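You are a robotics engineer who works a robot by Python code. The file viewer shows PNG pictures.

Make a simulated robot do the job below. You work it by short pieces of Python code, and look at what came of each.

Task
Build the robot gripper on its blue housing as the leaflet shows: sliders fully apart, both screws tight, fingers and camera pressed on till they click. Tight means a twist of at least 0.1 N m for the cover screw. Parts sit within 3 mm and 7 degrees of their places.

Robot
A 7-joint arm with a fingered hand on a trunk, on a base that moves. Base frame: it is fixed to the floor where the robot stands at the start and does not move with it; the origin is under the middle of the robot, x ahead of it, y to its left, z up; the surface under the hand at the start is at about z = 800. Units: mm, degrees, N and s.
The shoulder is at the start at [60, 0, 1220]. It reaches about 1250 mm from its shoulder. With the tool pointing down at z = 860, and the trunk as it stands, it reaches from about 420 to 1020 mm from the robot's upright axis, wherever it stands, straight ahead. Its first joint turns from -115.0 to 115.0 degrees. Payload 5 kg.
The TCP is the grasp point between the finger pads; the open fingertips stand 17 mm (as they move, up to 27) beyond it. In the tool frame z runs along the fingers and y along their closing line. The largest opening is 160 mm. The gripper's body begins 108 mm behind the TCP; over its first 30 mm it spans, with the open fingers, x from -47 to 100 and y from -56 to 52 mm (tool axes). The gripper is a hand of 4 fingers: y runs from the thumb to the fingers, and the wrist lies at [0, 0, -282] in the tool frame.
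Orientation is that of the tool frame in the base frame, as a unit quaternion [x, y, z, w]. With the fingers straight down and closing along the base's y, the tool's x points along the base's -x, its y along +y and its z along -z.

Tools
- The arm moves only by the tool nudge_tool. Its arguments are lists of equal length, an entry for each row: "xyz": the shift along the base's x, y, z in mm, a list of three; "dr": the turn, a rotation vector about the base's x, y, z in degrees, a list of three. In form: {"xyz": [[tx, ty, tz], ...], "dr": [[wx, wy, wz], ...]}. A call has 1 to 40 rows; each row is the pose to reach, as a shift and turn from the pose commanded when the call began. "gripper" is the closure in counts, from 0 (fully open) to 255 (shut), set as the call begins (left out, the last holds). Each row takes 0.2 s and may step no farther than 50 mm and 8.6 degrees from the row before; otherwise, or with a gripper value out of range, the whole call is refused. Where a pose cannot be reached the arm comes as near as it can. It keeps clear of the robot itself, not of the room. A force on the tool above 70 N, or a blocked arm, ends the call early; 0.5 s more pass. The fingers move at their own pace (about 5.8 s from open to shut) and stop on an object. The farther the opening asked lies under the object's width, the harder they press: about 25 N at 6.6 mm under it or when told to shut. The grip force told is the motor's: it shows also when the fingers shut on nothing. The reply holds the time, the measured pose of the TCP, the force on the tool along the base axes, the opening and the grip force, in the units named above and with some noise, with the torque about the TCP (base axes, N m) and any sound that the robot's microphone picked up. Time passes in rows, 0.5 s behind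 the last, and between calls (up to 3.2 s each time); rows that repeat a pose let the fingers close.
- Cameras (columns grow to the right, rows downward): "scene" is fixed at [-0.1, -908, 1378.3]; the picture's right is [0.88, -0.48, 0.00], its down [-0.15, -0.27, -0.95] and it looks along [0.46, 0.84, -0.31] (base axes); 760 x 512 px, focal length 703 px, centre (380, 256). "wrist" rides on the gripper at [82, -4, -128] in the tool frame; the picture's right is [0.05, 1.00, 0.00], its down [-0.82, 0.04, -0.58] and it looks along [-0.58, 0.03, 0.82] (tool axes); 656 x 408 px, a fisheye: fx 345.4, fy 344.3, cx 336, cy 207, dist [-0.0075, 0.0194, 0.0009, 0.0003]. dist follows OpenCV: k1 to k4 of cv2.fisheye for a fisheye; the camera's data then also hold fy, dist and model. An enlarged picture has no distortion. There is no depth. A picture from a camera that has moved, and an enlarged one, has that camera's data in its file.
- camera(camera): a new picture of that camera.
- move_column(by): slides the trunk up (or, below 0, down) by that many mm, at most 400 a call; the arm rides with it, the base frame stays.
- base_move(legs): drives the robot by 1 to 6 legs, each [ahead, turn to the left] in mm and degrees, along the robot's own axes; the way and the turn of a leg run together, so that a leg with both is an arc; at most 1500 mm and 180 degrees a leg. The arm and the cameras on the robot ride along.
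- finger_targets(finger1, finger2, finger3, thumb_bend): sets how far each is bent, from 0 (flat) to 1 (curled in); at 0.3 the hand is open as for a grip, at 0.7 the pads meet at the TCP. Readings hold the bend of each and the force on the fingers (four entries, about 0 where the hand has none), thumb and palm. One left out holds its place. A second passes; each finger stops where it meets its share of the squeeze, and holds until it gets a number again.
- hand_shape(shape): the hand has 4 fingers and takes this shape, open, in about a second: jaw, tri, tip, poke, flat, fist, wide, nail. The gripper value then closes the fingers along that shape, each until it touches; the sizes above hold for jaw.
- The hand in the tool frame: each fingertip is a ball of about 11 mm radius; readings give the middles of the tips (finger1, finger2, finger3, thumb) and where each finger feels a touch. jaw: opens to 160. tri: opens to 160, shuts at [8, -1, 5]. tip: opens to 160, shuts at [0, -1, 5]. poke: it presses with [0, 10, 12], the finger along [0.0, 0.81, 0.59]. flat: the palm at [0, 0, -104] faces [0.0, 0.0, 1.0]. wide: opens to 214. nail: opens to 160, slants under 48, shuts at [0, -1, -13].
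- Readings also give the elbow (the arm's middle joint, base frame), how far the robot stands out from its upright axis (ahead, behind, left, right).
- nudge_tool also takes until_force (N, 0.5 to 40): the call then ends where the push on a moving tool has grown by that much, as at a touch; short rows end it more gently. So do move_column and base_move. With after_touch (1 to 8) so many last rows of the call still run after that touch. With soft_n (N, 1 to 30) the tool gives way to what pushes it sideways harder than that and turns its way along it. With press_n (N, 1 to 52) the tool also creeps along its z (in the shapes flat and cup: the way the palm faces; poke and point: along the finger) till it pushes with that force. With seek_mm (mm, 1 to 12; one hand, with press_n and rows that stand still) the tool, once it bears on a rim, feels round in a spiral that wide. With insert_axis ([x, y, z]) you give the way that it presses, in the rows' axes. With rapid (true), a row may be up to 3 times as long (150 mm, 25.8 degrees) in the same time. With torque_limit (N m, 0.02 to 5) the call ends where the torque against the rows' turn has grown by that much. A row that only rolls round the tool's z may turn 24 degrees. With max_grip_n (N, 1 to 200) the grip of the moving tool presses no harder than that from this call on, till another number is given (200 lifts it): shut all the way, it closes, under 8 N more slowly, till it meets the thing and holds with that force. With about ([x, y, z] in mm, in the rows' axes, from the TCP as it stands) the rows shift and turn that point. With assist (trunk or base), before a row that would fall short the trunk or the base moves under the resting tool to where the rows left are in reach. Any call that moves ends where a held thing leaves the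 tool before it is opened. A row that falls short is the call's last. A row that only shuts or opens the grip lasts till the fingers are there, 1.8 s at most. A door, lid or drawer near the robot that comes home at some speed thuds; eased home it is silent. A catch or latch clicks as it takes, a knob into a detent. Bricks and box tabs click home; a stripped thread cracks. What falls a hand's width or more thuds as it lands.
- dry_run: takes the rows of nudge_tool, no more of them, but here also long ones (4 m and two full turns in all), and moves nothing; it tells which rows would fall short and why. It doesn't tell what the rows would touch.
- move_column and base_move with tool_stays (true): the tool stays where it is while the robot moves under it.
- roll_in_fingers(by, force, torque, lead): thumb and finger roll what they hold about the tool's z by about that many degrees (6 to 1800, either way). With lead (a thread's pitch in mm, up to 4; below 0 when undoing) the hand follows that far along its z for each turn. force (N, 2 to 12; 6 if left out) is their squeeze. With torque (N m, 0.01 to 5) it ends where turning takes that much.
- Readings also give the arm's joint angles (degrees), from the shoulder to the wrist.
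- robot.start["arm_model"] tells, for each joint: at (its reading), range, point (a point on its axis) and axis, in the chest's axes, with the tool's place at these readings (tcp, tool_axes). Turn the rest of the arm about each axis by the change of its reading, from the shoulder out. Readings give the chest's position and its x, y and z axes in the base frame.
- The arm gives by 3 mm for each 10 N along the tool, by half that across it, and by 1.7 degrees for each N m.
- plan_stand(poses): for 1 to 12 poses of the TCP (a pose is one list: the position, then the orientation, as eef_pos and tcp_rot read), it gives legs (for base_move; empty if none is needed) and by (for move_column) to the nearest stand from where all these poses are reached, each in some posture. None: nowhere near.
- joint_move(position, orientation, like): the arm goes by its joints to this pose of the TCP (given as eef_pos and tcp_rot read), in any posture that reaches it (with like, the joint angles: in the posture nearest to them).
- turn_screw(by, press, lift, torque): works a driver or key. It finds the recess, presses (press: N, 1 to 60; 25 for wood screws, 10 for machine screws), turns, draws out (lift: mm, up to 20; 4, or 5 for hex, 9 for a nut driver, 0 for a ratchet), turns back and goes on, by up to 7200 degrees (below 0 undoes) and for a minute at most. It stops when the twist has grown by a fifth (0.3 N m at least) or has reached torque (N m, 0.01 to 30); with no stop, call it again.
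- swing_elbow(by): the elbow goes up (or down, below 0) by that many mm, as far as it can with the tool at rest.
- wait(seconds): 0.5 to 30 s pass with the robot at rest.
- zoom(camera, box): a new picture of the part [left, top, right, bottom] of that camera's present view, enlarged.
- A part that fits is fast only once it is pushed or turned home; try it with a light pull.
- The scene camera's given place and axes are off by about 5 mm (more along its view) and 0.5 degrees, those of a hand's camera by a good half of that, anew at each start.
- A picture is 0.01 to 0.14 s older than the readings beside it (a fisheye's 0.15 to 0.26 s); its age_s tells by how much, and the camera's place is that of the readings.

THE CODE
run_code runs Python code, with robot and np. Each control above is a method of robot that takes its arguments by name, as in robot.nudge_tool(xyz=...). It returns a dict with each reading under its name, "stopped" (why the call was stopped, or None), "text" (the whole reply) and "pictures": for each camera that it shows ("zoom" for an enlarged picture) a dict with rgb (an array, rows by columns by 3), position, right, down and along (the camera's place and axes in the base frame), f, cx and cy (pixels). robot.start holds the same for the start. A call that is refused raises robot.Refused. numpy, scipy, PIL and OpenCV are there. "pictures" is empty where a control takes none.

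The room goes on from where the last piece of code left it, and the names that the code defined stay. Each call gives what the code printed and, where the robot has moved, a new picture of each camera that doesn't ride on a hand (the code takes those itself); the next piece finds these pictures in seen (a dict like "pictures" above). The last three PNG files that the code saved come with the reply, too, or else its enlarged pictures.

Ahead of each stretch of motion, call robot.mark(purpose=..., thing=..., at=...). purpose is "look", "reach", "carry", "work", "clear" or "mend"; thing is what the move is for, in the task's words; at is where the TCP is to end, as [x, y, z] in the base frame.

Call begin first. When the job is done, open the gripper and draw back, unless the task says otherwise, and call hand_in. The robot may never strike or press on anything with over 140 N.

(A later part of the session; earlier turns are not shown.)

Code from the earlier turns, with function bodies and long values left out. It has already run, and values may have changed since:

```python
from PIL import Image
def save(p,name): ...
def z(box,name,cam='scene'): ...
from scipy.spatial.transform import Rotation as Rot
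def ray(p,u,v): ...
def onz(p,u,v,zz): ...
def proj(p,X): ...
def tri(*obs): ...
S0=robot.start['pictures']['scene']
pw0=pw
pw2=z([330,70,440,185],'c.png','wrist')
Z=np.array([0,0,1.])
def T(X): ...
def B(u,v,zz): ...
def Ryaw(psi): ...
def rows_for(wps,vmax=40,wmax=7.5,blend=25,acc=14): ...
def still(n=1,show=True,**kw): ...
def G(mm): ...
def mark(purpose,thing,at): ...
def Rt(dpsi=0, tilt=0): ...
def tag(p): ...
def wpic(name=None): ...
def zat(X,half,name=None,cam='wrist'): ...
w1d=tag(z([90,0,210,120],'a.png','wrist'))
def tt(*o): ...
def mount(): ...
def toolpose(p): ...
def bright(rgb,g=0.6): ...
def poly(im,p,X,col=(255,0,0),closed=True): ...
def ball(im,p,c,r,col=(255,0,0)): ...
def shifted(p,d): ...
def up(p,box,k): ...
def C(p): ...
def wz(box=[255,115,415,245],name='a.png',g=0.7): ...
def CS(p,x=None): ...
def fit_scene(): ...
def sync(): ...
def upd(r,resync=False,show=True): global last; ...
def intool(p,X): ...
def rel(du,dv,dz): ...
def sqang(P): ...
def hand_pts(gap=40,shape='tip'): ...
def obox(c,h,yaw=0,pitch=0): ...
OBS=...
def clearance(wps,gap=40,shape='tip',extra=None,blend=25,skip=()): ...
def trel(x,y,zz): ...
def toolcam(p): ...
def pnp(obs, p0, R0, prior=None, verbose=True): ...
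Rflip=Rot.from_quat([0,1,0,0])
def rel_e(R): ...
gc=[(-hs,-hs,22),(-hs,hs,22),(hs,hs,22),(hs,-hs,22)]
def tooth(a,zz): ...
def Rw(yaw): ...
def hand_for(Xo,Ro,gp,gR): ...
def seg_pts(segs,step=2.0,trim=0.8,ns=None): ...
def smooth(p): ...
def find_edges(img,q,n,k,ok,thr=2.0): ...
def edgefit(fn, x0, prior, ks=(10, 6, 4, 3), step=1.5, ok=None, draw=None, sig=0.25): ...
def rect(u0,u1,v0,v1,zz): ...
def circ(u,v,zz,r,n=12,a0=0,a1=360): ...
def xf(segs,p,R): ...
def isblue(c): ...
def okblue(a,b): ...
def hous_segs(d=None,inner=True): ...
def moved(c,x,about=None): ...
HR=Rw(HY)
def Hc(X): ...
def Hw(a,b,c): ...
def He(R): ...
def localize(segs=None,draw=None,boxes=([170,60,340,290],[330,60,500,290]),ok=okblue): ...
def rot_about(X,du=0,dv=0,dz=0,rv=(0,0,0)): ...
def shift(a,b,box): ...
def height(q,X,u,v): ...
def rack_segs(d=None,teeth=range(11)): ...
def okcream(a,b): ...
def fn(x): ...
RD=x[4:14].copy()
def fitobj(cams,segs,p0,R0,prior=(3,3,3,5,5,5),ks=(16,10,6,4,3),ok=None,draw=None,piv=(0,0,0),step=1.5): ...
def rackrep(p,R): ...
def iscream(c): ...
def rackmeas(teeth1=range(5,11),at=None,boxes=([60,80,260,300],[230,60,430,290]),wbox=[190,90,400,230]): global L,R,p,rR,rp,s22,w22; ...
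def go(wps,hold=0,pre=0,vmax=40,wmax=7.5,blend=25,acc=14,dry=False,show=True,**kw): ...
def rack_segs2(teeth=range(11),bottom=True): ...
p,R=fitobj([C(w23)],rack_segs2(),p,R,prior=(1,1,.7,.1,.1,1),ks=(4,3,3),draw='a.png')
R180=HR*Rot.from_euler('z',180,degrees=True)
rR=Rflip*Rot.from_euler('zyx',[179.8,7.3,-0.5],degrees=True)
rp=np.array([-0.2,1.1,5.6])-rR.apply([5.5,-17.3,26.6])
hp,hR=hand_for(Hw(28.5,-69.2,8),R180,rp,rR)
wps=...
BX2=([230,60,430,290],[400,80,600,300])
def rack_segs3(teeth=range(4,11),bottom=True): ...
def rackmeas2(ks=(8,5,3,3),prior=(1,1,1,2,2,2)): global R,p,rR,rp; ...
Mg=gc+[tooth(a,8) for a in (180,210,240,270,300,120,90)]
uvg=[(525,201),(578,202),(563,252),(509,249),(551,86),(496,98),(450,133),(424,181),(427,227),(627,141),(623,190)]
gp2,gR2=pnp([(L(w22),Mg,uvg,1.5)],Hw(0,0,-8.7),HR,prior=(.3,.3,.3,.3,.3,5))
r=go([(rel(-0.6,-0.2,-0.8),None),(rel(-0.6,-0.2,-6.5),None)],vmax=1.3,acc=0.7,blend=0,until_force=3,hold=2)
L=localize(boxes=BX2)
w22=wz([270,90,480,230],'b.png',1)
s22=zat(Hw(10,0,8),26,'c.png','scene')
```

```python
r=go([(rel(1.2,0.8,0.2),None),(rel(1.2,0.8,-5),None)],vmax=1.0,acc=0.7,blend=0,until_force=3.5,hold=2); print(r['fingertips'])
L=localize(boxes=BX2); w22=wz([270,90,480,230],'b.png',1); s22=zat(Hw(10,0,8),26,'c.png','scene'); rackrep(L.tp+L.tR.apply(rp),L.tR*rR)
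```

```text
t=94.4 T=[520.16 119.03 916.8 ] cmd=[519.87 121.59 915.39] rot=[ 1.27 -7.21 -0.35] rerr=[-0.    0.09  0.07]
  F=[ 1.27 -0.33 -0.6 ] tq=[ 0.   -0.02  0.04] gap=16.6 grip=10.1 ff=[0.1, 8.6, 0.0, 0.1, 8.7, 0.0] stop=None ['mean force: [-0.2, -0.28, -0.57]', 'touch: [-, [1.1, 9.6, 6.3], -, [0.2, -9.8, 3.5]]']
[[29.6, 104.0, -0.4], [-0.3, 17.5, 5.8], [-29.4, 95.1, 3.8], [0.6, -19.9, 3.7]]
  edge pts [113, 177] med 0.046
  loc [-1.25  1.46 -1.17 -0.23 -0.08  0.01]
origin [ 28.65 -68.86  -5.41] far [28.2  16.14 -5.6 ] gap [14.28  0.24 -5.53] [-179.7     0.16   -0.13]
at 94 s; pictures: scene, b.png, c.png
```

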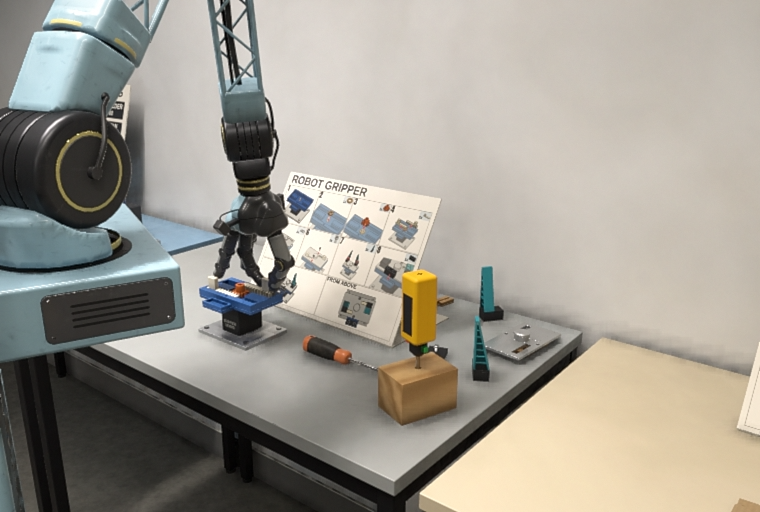

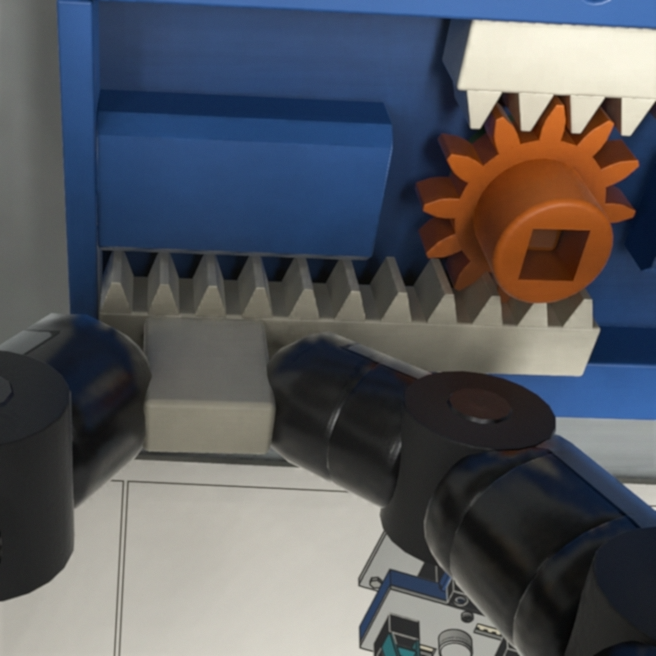

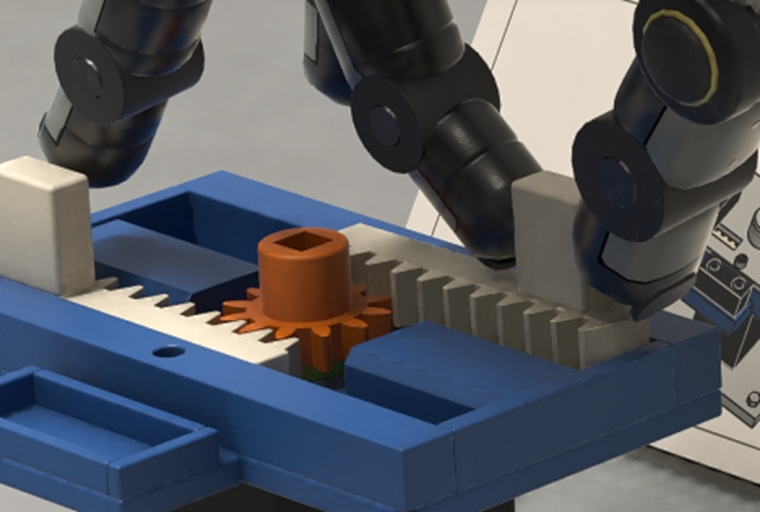

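```python
r=go([(rel(0,-0.2,-6.5),None)],vmax=2,acc=1,until_force=3.5)
mark('clear','slider',B(520,120,960))
r=go([(rel(0,0,1.0),None)],gripper=G(29),max_grip_n=200,hold=2)
s22=zat(Hw(0,0,4),26,'a.png','scene')
sk=zat(B(784,-294,820),9,'b.png','scene')
sc_=zat(B(784,-294,815),26,'c.png','scene')
```

```text
t=95.7 T=[521.63 119.7  909.26] cmd=[519.87 121.39 908.89] rot=[ 1.27 -7.25 -0.37] rerr=[-0.01  0.05  0.05]
  F=[-0.8   0.67 -0.4 ] tq=[-0.   -0.03  0.05] gap=16.7 grip=10.1 ff=[0.1, 8.9, 0.0, 0.1, 8.9, 0.0] stop=None ['touch: [-, [-0.5, 9.8, 5.6], -, [0.6, -10.0, 3.8]]']
t=96.8 T=[521.58 119.83 909.26] cmd=[519.87 121.39 909.89] rot=[ 1.27 -7.25 -0.38] rerr=[-0.01  0.05  0.05]
  F=[ 1.12  0.07 -0.4 ] tq=[ 0.    0.   -0.01] gap=26.2 grip=0.0 ff=[0.0, 0.1, 0.0, 0.0, 0.0, 0.1] stop=None ['mean force: [0.16, 0.09, -0.3]']
at 97 s; pictures: scene, a.png, b.png, c.png
```

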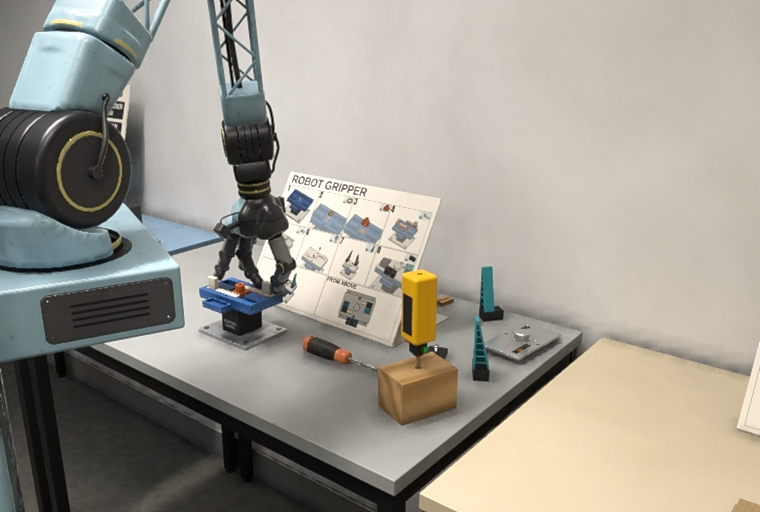

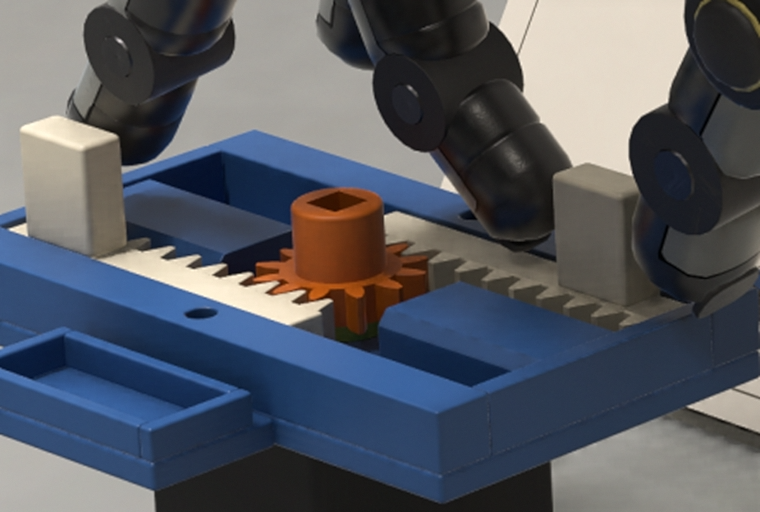

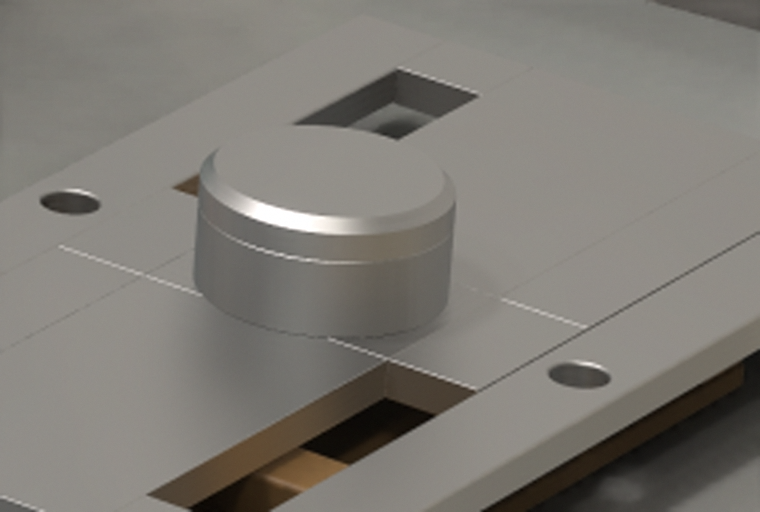

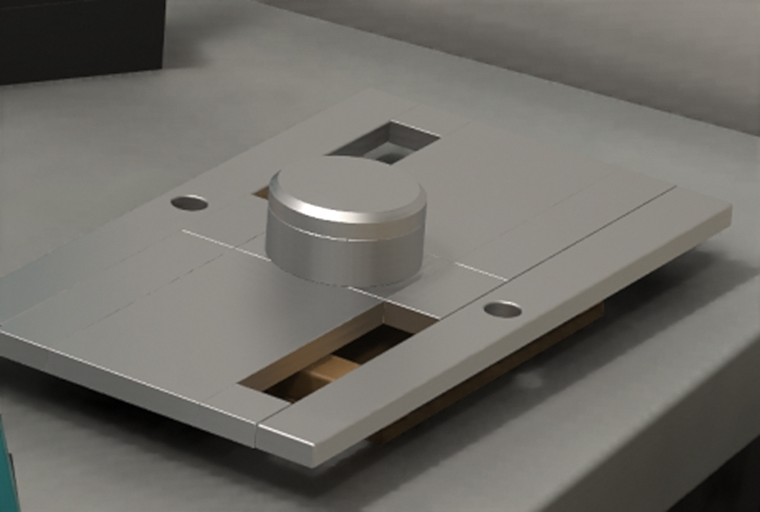

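```python
q=CS(sk); a=onz(q,70,202,815.5); b=onz(q,579,375,815.5); c=(a+b)/2; print(T(a),T(b),T(c),np.linalg.norm(a-b))
sc=q['f']/np.dot(c-q['position'],q['along']); print('px/mm',sc,'knob dia',(456-197)/sc)
kb=onz(q,322,338,815.5); print('knob',np.linalg.norm(kb-c),height(q,kb,325,263),height(q,kb,326,234),height(q,c,328,172))
cc=onz(CS(sc_),314,447,815.5); print('thick',height(CS(sc_),cc,313,468))
CD=np.array([42,75,35.5,3.3,17,29,19,64])
def cover_segs(d=None):
    a,b,ho,hr,x0,x1,y0,y1=CD if d is None else d
    return rect(-a,a,-b,b,0)+circ(-ho,0,0,hr)+circ(ho,0,0,hr)+rect(-x0,-x1,y0,y1,0)+rect(x0,x1,-y0,-y1,0)
def fn(x):
    s=xf(cover_segs(x[4:12]),B(*x[:3]),Rw(x[3])); return [(moved(C(pw2),np.r_[x[12:15],0,0,0]),s),(CS(sc_),s),(moved(C(w1d),np.r_[x[15:18],0,0,0]),s)]
e1=T(a-onz(C(pw2),441,357,815.5)); e2=T(a-onz(C(w1d),545,180,815.5))
x=edgefit(fn,np.r_[T(c),-95.7,CD,e1,e2],np.r_[2,2,.3,1,np.ones(8)*2,np.ones(6)*1.5],ks=(8,5,4,3),step=2,draw='a.png'); print(x); CD=x[4:12].copy(); Xc=B(*x[:3]); cyaw=x[3]
Image.open('a.png').save('b.png'); z([500,330,540,350],'c.png')
```

```text
[ 785.27 -259.95  815.5 ] [ 778.41 -330.42  815.5 ] [ 781.84 -295.18  815.5 ] 70.80124587302551
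px/mm 8.383389981865076 knob dia 30.894423444485827
knob 14.586131358577177 9.700000000000045 13.399999999999977 15.0
thick -4.2000000000000455
  edge pts [353, 264, 247] med 0.056
[ 782.   -295.18  815.48  -95.77   41.78   74.87   35.43    3.45   17.     29.29   18.95   62.61   -3.1    -0.9     1.17   -2.14   -1.58    0.3 ]
at 97 s; pictures: c.png
```

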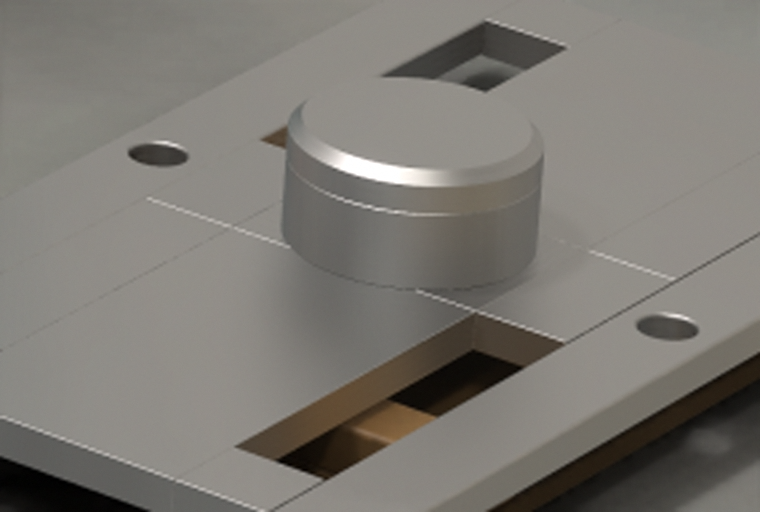

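```python
print('f1',[T(onz(C(pw0),*uv,823)) for uv in [(79,139),(45,197),(117,257),(152,207)]])
q=CS(S0); print('drv',T(onz(q,418,367,868.5)),height(q,onz(q,418,367,868.5),420,273))
Rg=Rt(-95.8,0)
wps=[(rel(0,0,55),None),(B(560,-60,1010),Rt(-15)),(B(650,-270,1010),Rt(-50)),(B(775,-295,935),Rg),(B(783,-295,862),Rg)]
clearance(wps,gap=42,blend=30,skip=('hous',)); go(wps,dry=True)
```

```text
f1 [array([ 603.21, -293.83,  823.  ]), array([ 619.67, -316.47,  823.  ]), array([ 655.95, -292.65,  823.  ]), array([ 641.06, -270.53,  823.  ])]
drv [ 476.41 -266.23  868.5 ] 157.70000000000005
  clr leaf (np.float64(9.8), [619.0, -198.0, 1010.0], [-30.0, 125.0, -15.0])
  clr wall (np.float64(18.6), [783.0, -295.0, 862.0], [30.0, 125.0, -15.0])
  clr cover (np.float64(28.0), [783.0, -295.0, 862.0], [0.0, 32.0, 6.0])
  clr table (np.float64(44.0), [783.0, -295.0, 862.0], [0.0, 32.0, 6.0])
  clr drv (np.float64(52.2), [602.0, -159.0, 1010.0], [0.0, -66.0, -55.0])
22 every row is in reach
fingertips at the last pose, as now bent (base frame): [[931.0, 97.0, 865.0], [859.0, 43.0, 856.0], [946.0, 38.0, 864.0], [812.0, 28.0, 859.0]]
at 97 s; pictures: scene
```

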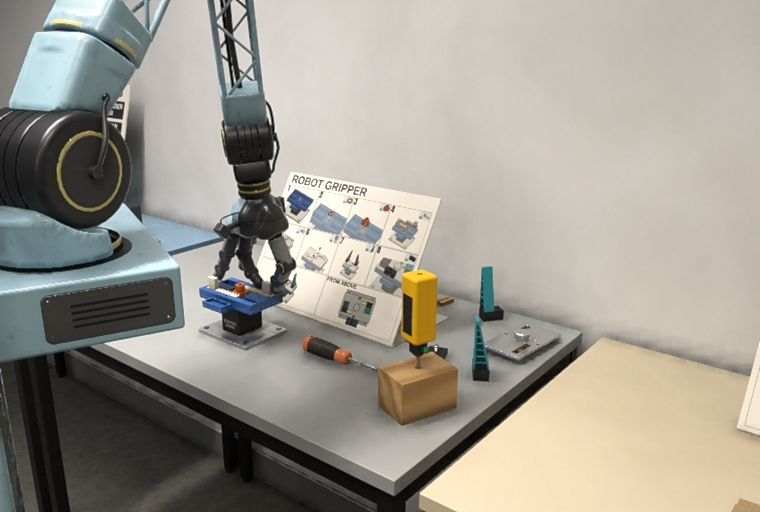

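```python
OBS['f1']=obox((630,-293,856),(22,14,56),33); OBS['drv']=obox((476,-266,950),(26,26,80),-19)
mark('reach','cover',B(783,-295,833))
wps=[(rel(0,0,55),None),(B(555,-60,1010),Rt(-8)),(B(640,-280,1010),Rt(-32)),(B(770,-297,950),Rt(-90)),(B(783,-295,895),Rg),(B(783,-295,860),Rg)]
clearance(wps,gap=42,blend=30,skip=('hous',))
r=go(wps,blend=30,acc=10,gripper=G(40),hold=3); print(r['fingertips'])
CB=([170,50,340,260],[330,50,500,260])
wa=wz(CB[0],'b.png',1); wb=wz(CB[1],'c.png',1)
p,R=fitobj([C(wa),C(wb)],cover_segs(),Xc+B(1.5,0.5,0),Rw(cyaw),prior=(3,3,1.5,.2,.2,1),ks=(14,9,5,3,3),draw='a.png',step=2); print(T(p),He(R),intool(wa,p),rel_e(toolpose(wa)[1].inv()*R))
s23=zat(Hw(0,0,4),26,'b.png','scene')
```

```text
clr wall (np.float64(18.6), [783.0, -295.0, 866.0], [30.0, 125.0, -15.0])
  clr cover (np.float64(26.0), [783.0, -295.0, 860.0], [0.0, 32.0, 6.0])
  clr leaf (np.float64(28.2), [619.0, -226.0, 1010.0], [-30.0, 125.0, -15.0])
  clr table (np.float64(42.0), [783.0, -295.0, 860.0], [0.0, 32.0, 6.0])
  clr f1 (np.float64(43.6), [783.0, -295.0, 860.0], [0.0, -66.0, -55.0])
t=102.7 T=[ 781.08 -297.05  860.38] cmd=[ 783. -295.  860.] rot=[ -0.02   0.17 -95.55] rerr=[0.1  0.11 0.25]
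  F=[-0.21  0.53  0.  ] tq=[0.01 0.01 0.01] gap=39.4 grip=0.0 ff=[0.0, 0.0, 0.0, 0.0, 0.0, 0.0] stop=None ['mean force: [0.03, -0.26, 0.09]']
[[29.7, 121.8, -13.1], [0.3, 30.8, 6.8], [-29.4, 124.0, -14.6], [0.2, -33.0, 3.7]]
  edge pts [147, 184] med 0.06
[ 784.48 -294.2   815.16] [-95.43   0.02   0.26] [ 3.09  3.2  45.22] [-0.13  0.17  0.08]
at 103 s; pictures: scene, c.png, a.png, b.png
```

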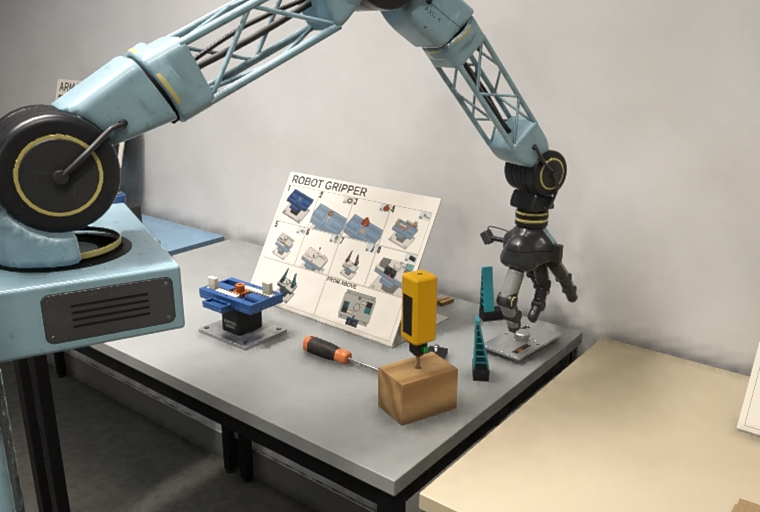

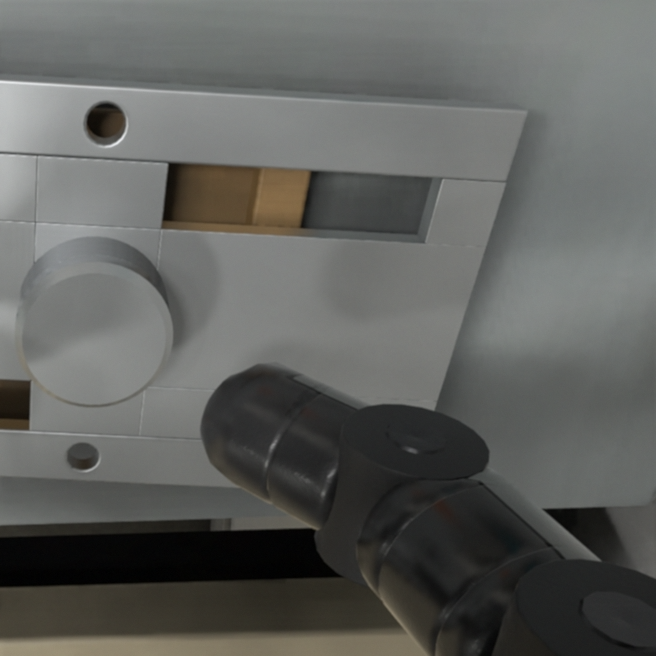

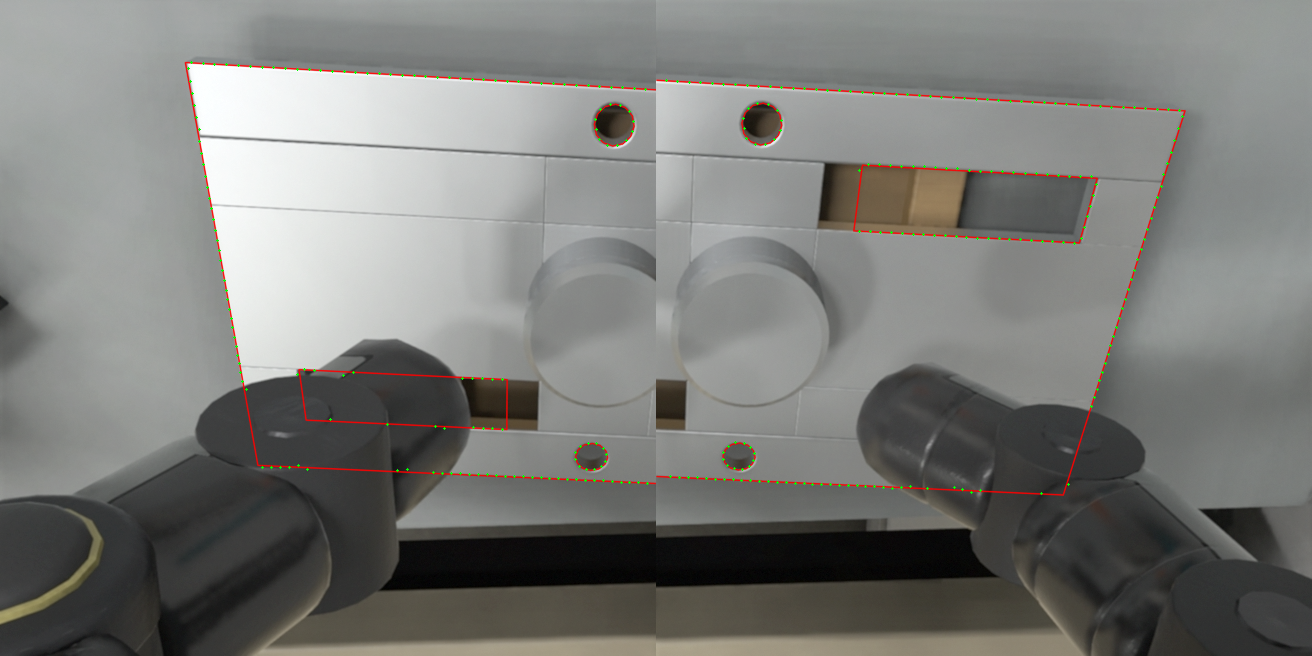

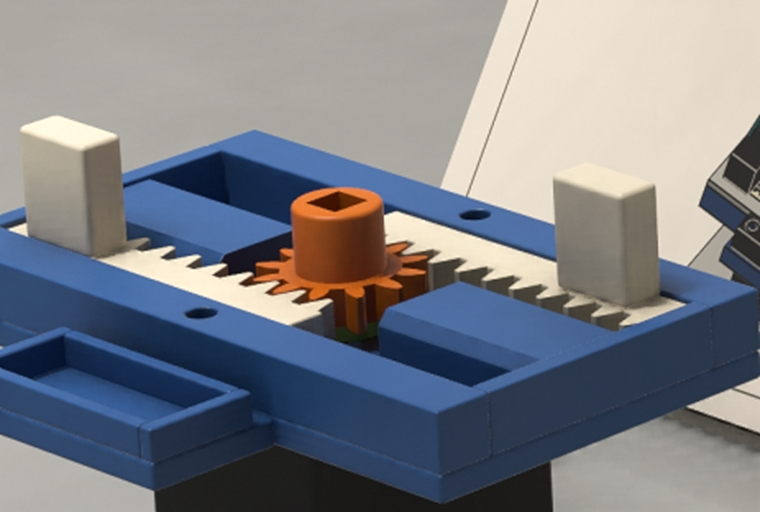

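```python
CD[6]=12.0
r=go([(trel(3.1,2.2,9),None),(trel(3.1,2.2,26.8),None)],vmax=8,acc=3,blend=5,gripper=G(36),hold=2); print(r['fingertips'])
CB=([150,60,340,280],[330,60,520,280])
def covermeas(p0,R0,prior=(2,2,1.5,.3,.3,1),ks=(12,8,5,3,3)):
    global wa,wb
    wa=wz(CB[0],'b.png',1); wb=wz(CB[1],'c.png',1)
    p,R=fitobj([toolcam(wa),toolcam(wb)],cover_segs(),p0,R0,prior=prior,ks=ks,draw='a.png',step=2); print('cover in hand',p,rel_e(R)); return p,R
cp,cR=covermeas(np.array([0,1,18.4]),Rflip)
sk=zat(B(784,-294,825),12,'b.png','scene')
```

```text
t=104.4 T=[ 784.36 -294.57  834.78] cmd=[ 785.5  -292.14  833.2 ] rot=[  0.04   0.22 -95.7 ] rerr=[0.17 0.11 0.1 ]
  F=[-0.2  0.3 -0.3] tq=[-0.    0.02  0.02] gap=35.0 grip=0.1 ff=[0.0, 0.0, 0.0, 0.0, 0.1, 0.1] stop=None ['mean force: [0.5, -0.13, 0.51]']
[[30.1, 124.7, -15.5], [-0.1, 27.8, 6.1], [-29.5, 124.5, -15.3], [-0.4, -31.5, 2.9]]
  edge pts [149, 195] med 0.062
cover in hand [-0.45  0.49 18.63] [-0.13  0.11  0.13]
at 104 s; pictures: scene, c.png, a.png, b.png
```

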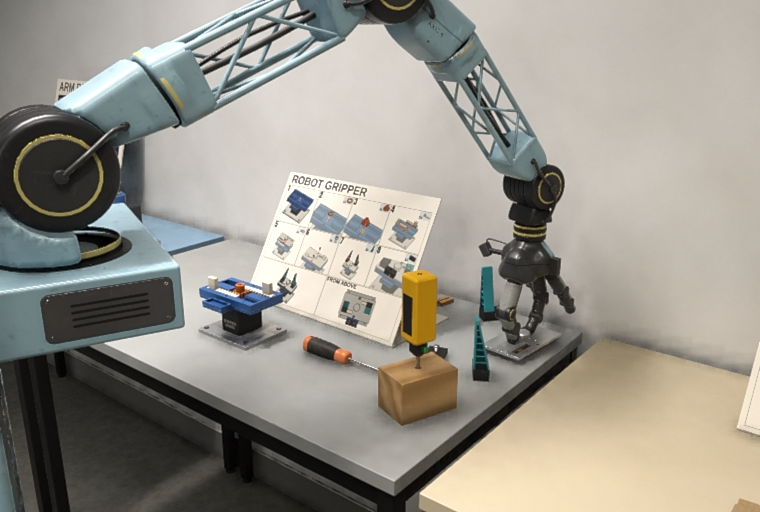

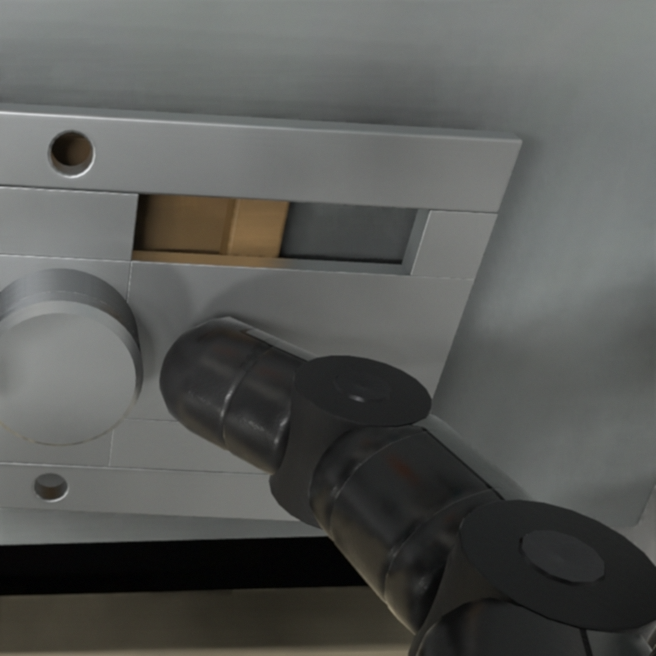

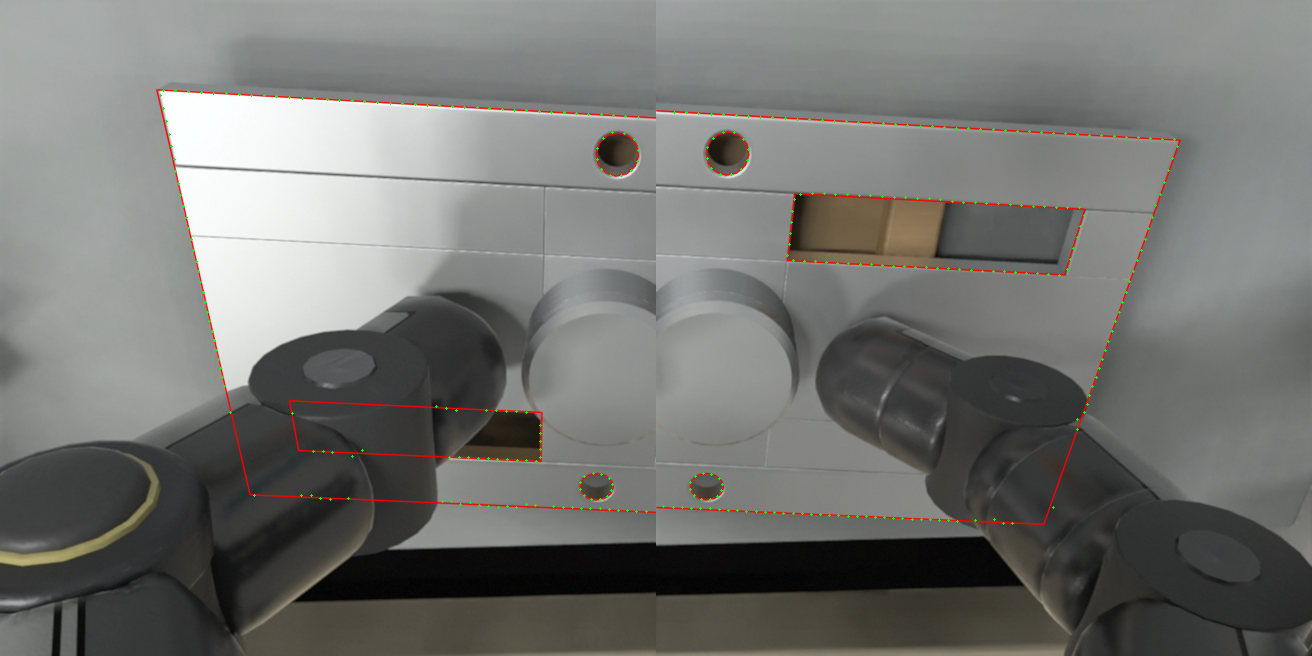

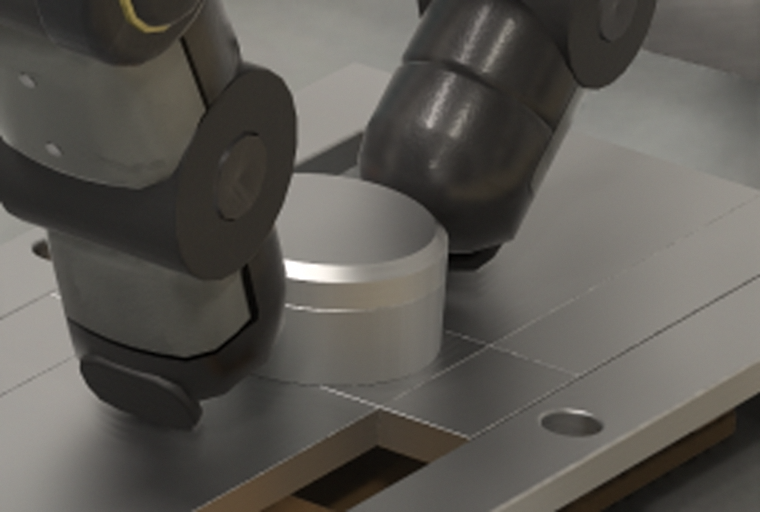

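```python
r=go([(trel(-0.3,0,2.0),None)],gripper=255,max_grip_n=14,hold=5); print(r['fingertips'])
mark('carry','cover',Hw(0,0,22))
r=go([(rel(0,0,14),None)],vmax=5,acc=2,hold=2); print(r['fingertips'])
cp,cR=covermeas(np.array([0,1,17.]),Rflip,prior=(2,2,2,3,3,2),ks=(20,12,8,5,3))
sk=zat(B(784,-294,835),22,'b.png','scene')
```

```text
t=106.1 T=[ 783.18 -294.19  832.27] cmd=[ 785.47 -292.44  831.2 ] rot=[ -0.06   0.23 -95.59] rerr=[0.11 0.18 0.21]
  F=[ 0.14 -0.17  2.1 ] tq=[-0.03  0.02  0.03] gap=25.5 grip=13.6 ff=[0.0, 13.4, 0.0, 0.0, 14.4, 0.1] stop=None ['mean force: [-0.03, -0.45, 2.63]', 'touch: [-, [-0.1, 14.8, 7.6], -, [-0.5, -17.5, 6.9]]']
[[30.5, 105.6, 0.0], [0.1, 21.4, 6.3], [-30.0, 104.1, 0.6], [-0.7, -24.3, 3.4]]
t=107.6 T=[ 784.21 -293.86  844.72] cmd=[ 785.47 -292.44  845.2 ] rot=[ -0.05   0.27 -95.68] rerr=[0.15 0.19 0.12]
  F=[ 0.39 -0.6  -0.8 ] tq=[-0.02  0.02  0.  ] gap=25.4 grip=13.9 ff=[0.1, 12.7, 0.1, 0.0, 12.4, 0.0] stop=None ['mean force: [0.02, 0.5, -1.52]', 'touch: [-, [0.1, 15.0, 5.8], -, [-0.4, -15.5, 4.6]]']
[[30.7, 96.3, 4.4], [0.1, 21.4, 6.3], [-30.9, 95.5, 4.6], [-0.7, -24.3, 3.4]]
  edge pts [142, 197] med 0.072
cover in hand [ 0.1   0.68 18.39] [-0.15 -0.15  0.07]
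at 108 s; pictures: scene, c.png, a.png, b.png
```

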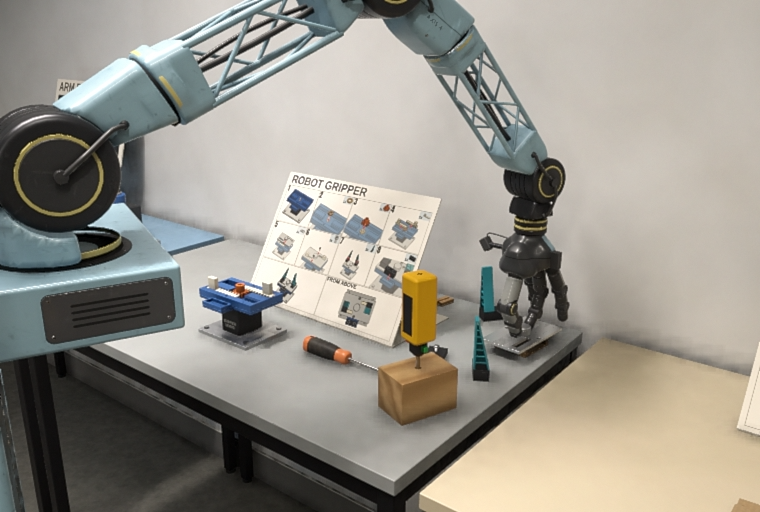

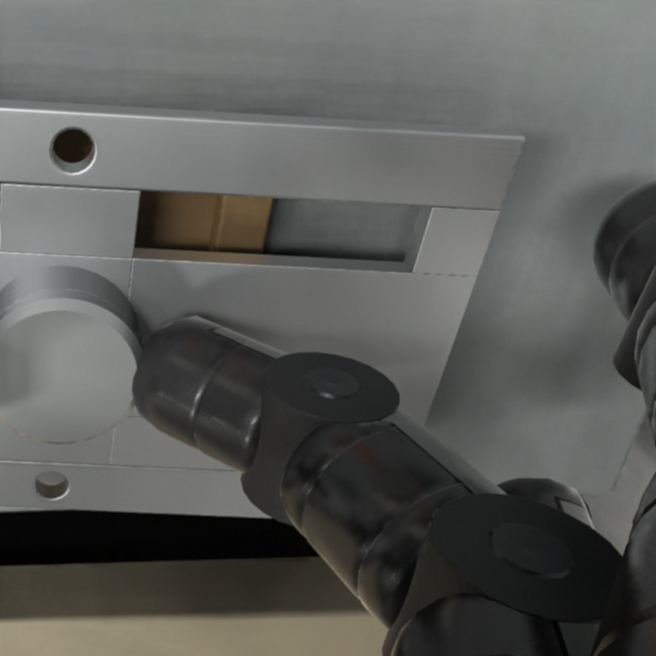

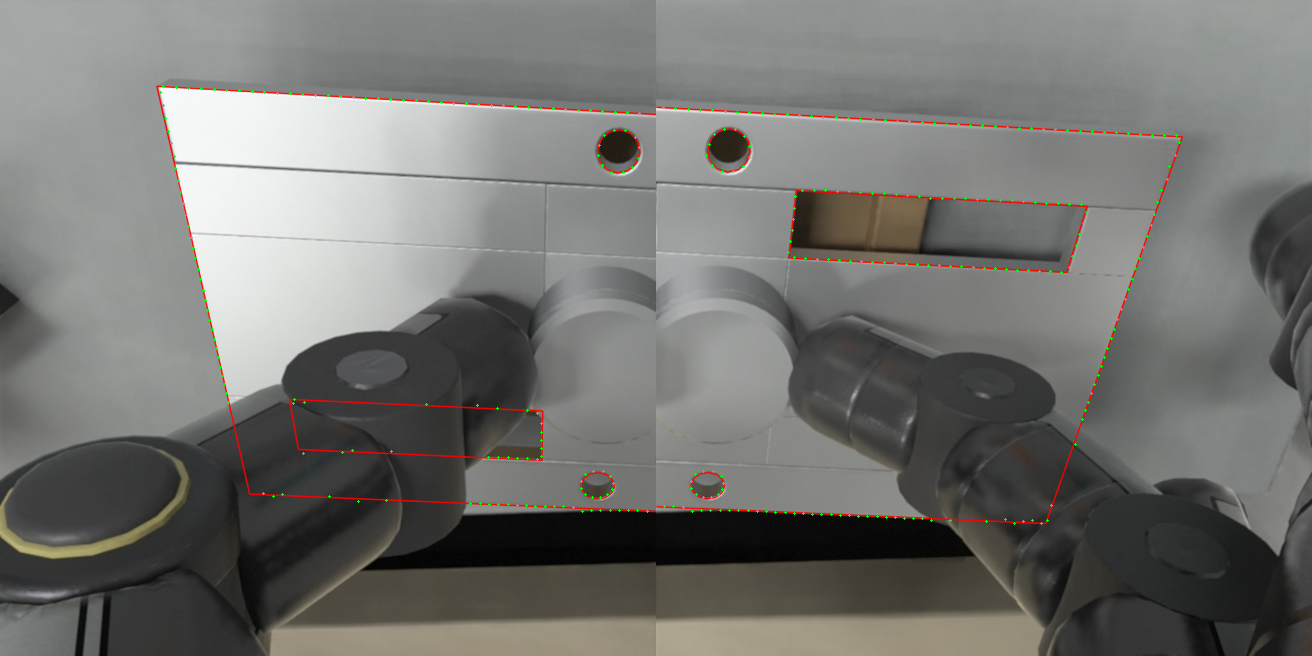

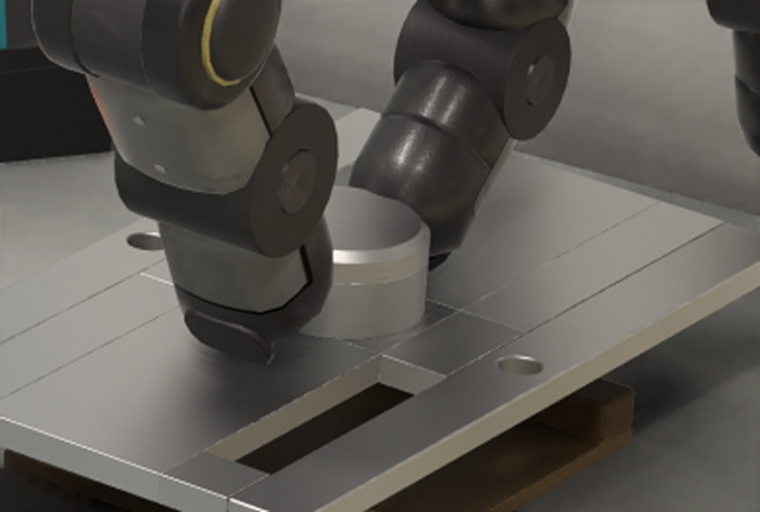

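```python
r=go([(rel(0,0,40),None)],vmax=12,acc=4,hold=1); print(r['fingertips'])
cp,cR=covermeas(cp,cR,prior=(2,2,2,3,3,2),ks=(8,5,3))
```

```text
t=109.1 T=[ 785.19 -294.56  886.28] cmd=[ 785.47 -292.44  885.2 ] rot=[  0.     0.16 -95.58] rerr=[0.1  0.09 0.22]
  F=[ 0.08  0.18 -1.4 ] tq=[ 0.01 -0.02 -0.01] gap=25.4 grip=14.2 ff=[0.0, 12.5, 0.0, 0.1, 12.4, 0.1] stop=None ['touch: [-, [0.3, 15.0, 5.7], -, [-0.1, -15.6, 4.8]]']
[[30.7, 96.3, 4.4], [0.1, 21.4, 6.3], [-30.9, 95.5, 4.6], [-0.7, -24.3, 3.4]]
  edge pts [138, 196] med 0.057
cover in hand [ 0.06  0.66 18.47] [-0.21 -0.03  0.04]
at 109 s; pictures: scene, b.png, c.png, a.png
```

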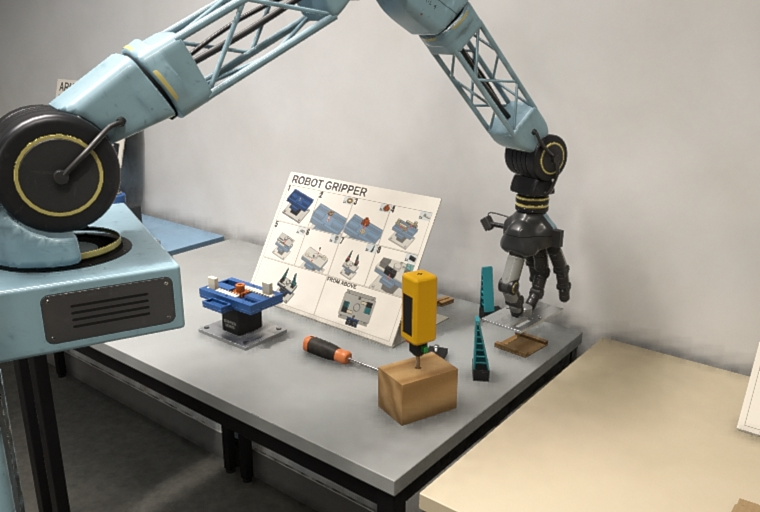

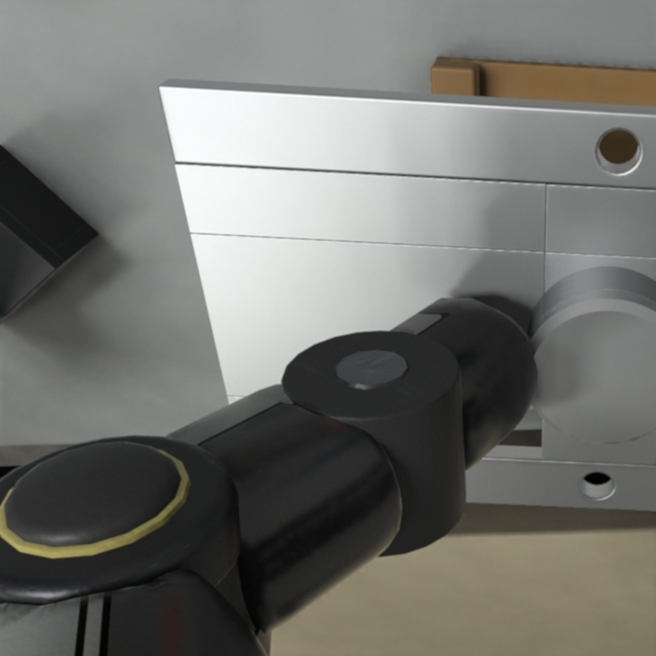

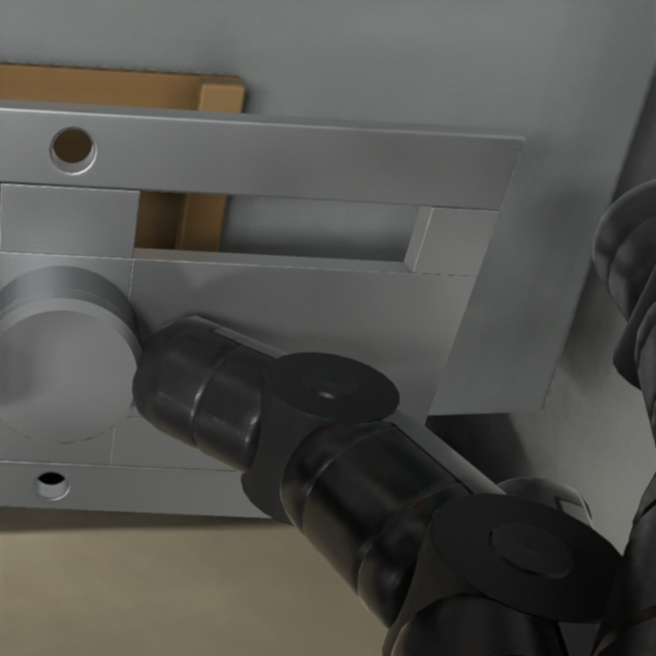

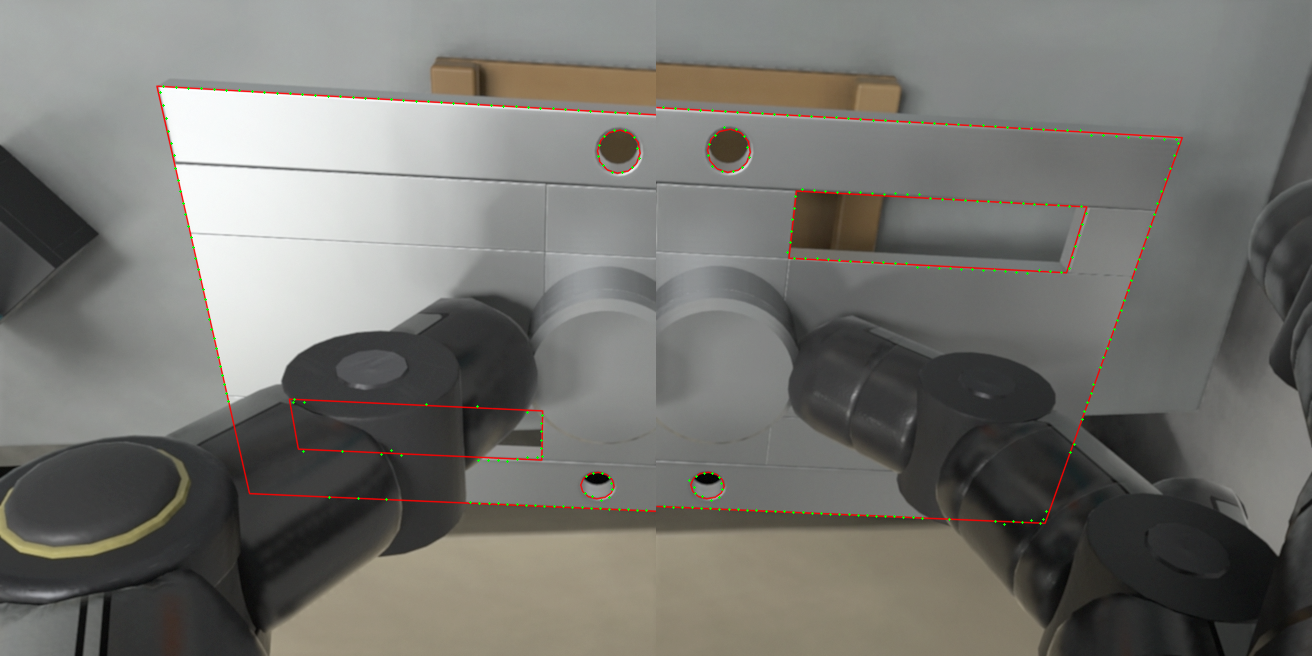

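```python
p1,R1=fitobj([CS(s23)],rack_segs(teeth=range(3,11))[6:],Hw(-28.5,69.3,-12.6),HR,prior=(.4,.4,.3,.2,.2,.2),ks=(6,4,3),ok=okcream); print('rack1',Hc(p1),He(R1))
p2,R2=fitobj([CS(s23)],rack_segs(teeth=range(0,8))[6:],Hw(28.5,-69.0,-12.6),R180,prior=(.4,.4,.3,.2,.2,.2),ks=(6,4,3),ok=okcream); print('rack2',Hc(p2),He(R2))
hp,hR=hand_for(Hw(0,0,32),HR,cp,cR); print(T(hp))
ex=[[x,y,20,5] for x in (-39,0,39) for y in (-72,-36,0,36,72)]
wps=[(B(775,-295,965),None),(B(645,-275,1005),Rt(-35)),(B(570,-70,1000),Rt(-8)),(hp+B(0,-30,45),hR),(hp+20*Z,None),(hp,None)]
clearance(wps,gap=26,blend=30,extra=ex)
r=go(wps,vmax=30,wmax=6,acc=6,blend=30,hold=3); print(r['fingertips'])
cp,cR=covermeas(cp,cR,prior=(2,2,2,3,3,2),ks=(12,8,5,3))
s24=zat(Hw(-5,0,12),31,'b.png','scene')
```

```text
edge pts [112] med 0.117
rack1 [-28.6   69.54 -12.24] [-0.17 -0.05  0.13]
  edge pts [100] med 0.094
rack2 [ 29.03 -69.09 -12.02] [-179.97    0.03   -0.1 ]
[497.28 172.87 938.21]
  clr wall (np.float64(16.9), [785.0, -293.0, 891.0], [30.0, 125.0, -15.0])
  clr leaf (np.float64(17.0), [624.0, -218.0, 1004.0], [-30.0, 125.0, -15.0])
  clr hous (np.float64(25.1), [497.0, 173.0, 938.0], [-39.0, 72.0, 20.0])
  clr drv (np.float64(36.3), [614.0, -190.0, 1003.0], [39.0, -72.0, 20.0])
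  clr f1 (np.float64(41.5), [746.0, -290.0, 974.0], [0.0, -72.0, 20.0])
t=116.6 T=[498.13 172.88 938.95] cmd=[497.28 172.87 938.21] rot=[0.28 0.34 0.03] rerr=[0.33 0.31 0.08]
  F=[-0.28 -0.64 -1.1 ] tq=[-0.01 -0.01  0.  ] gap=25.4 grip=14.2 ff=[0.1, 12.5, 0.1, 0.0, 12.3, 0.1] stop=None ['mean force: [0.33, 0.01, -1.64]', 'touch: [-, [0.0, 15.5, 6.0], -, [-0.2, -15.3, 5.5]]']
[[30.7, 96.3, 4.4], [0.1, 21.4, 6.3], [-30.9, 95.5, 4.6], [-0.7, -24.3, 3.4]]
  edge pts [121, 197] med 0.061
cover in hand [ 0.04  0.72 18.62] [-0.21 -0.01  0.12]
at 117 s; pictures: scene, c.png, a.png, b.png
```

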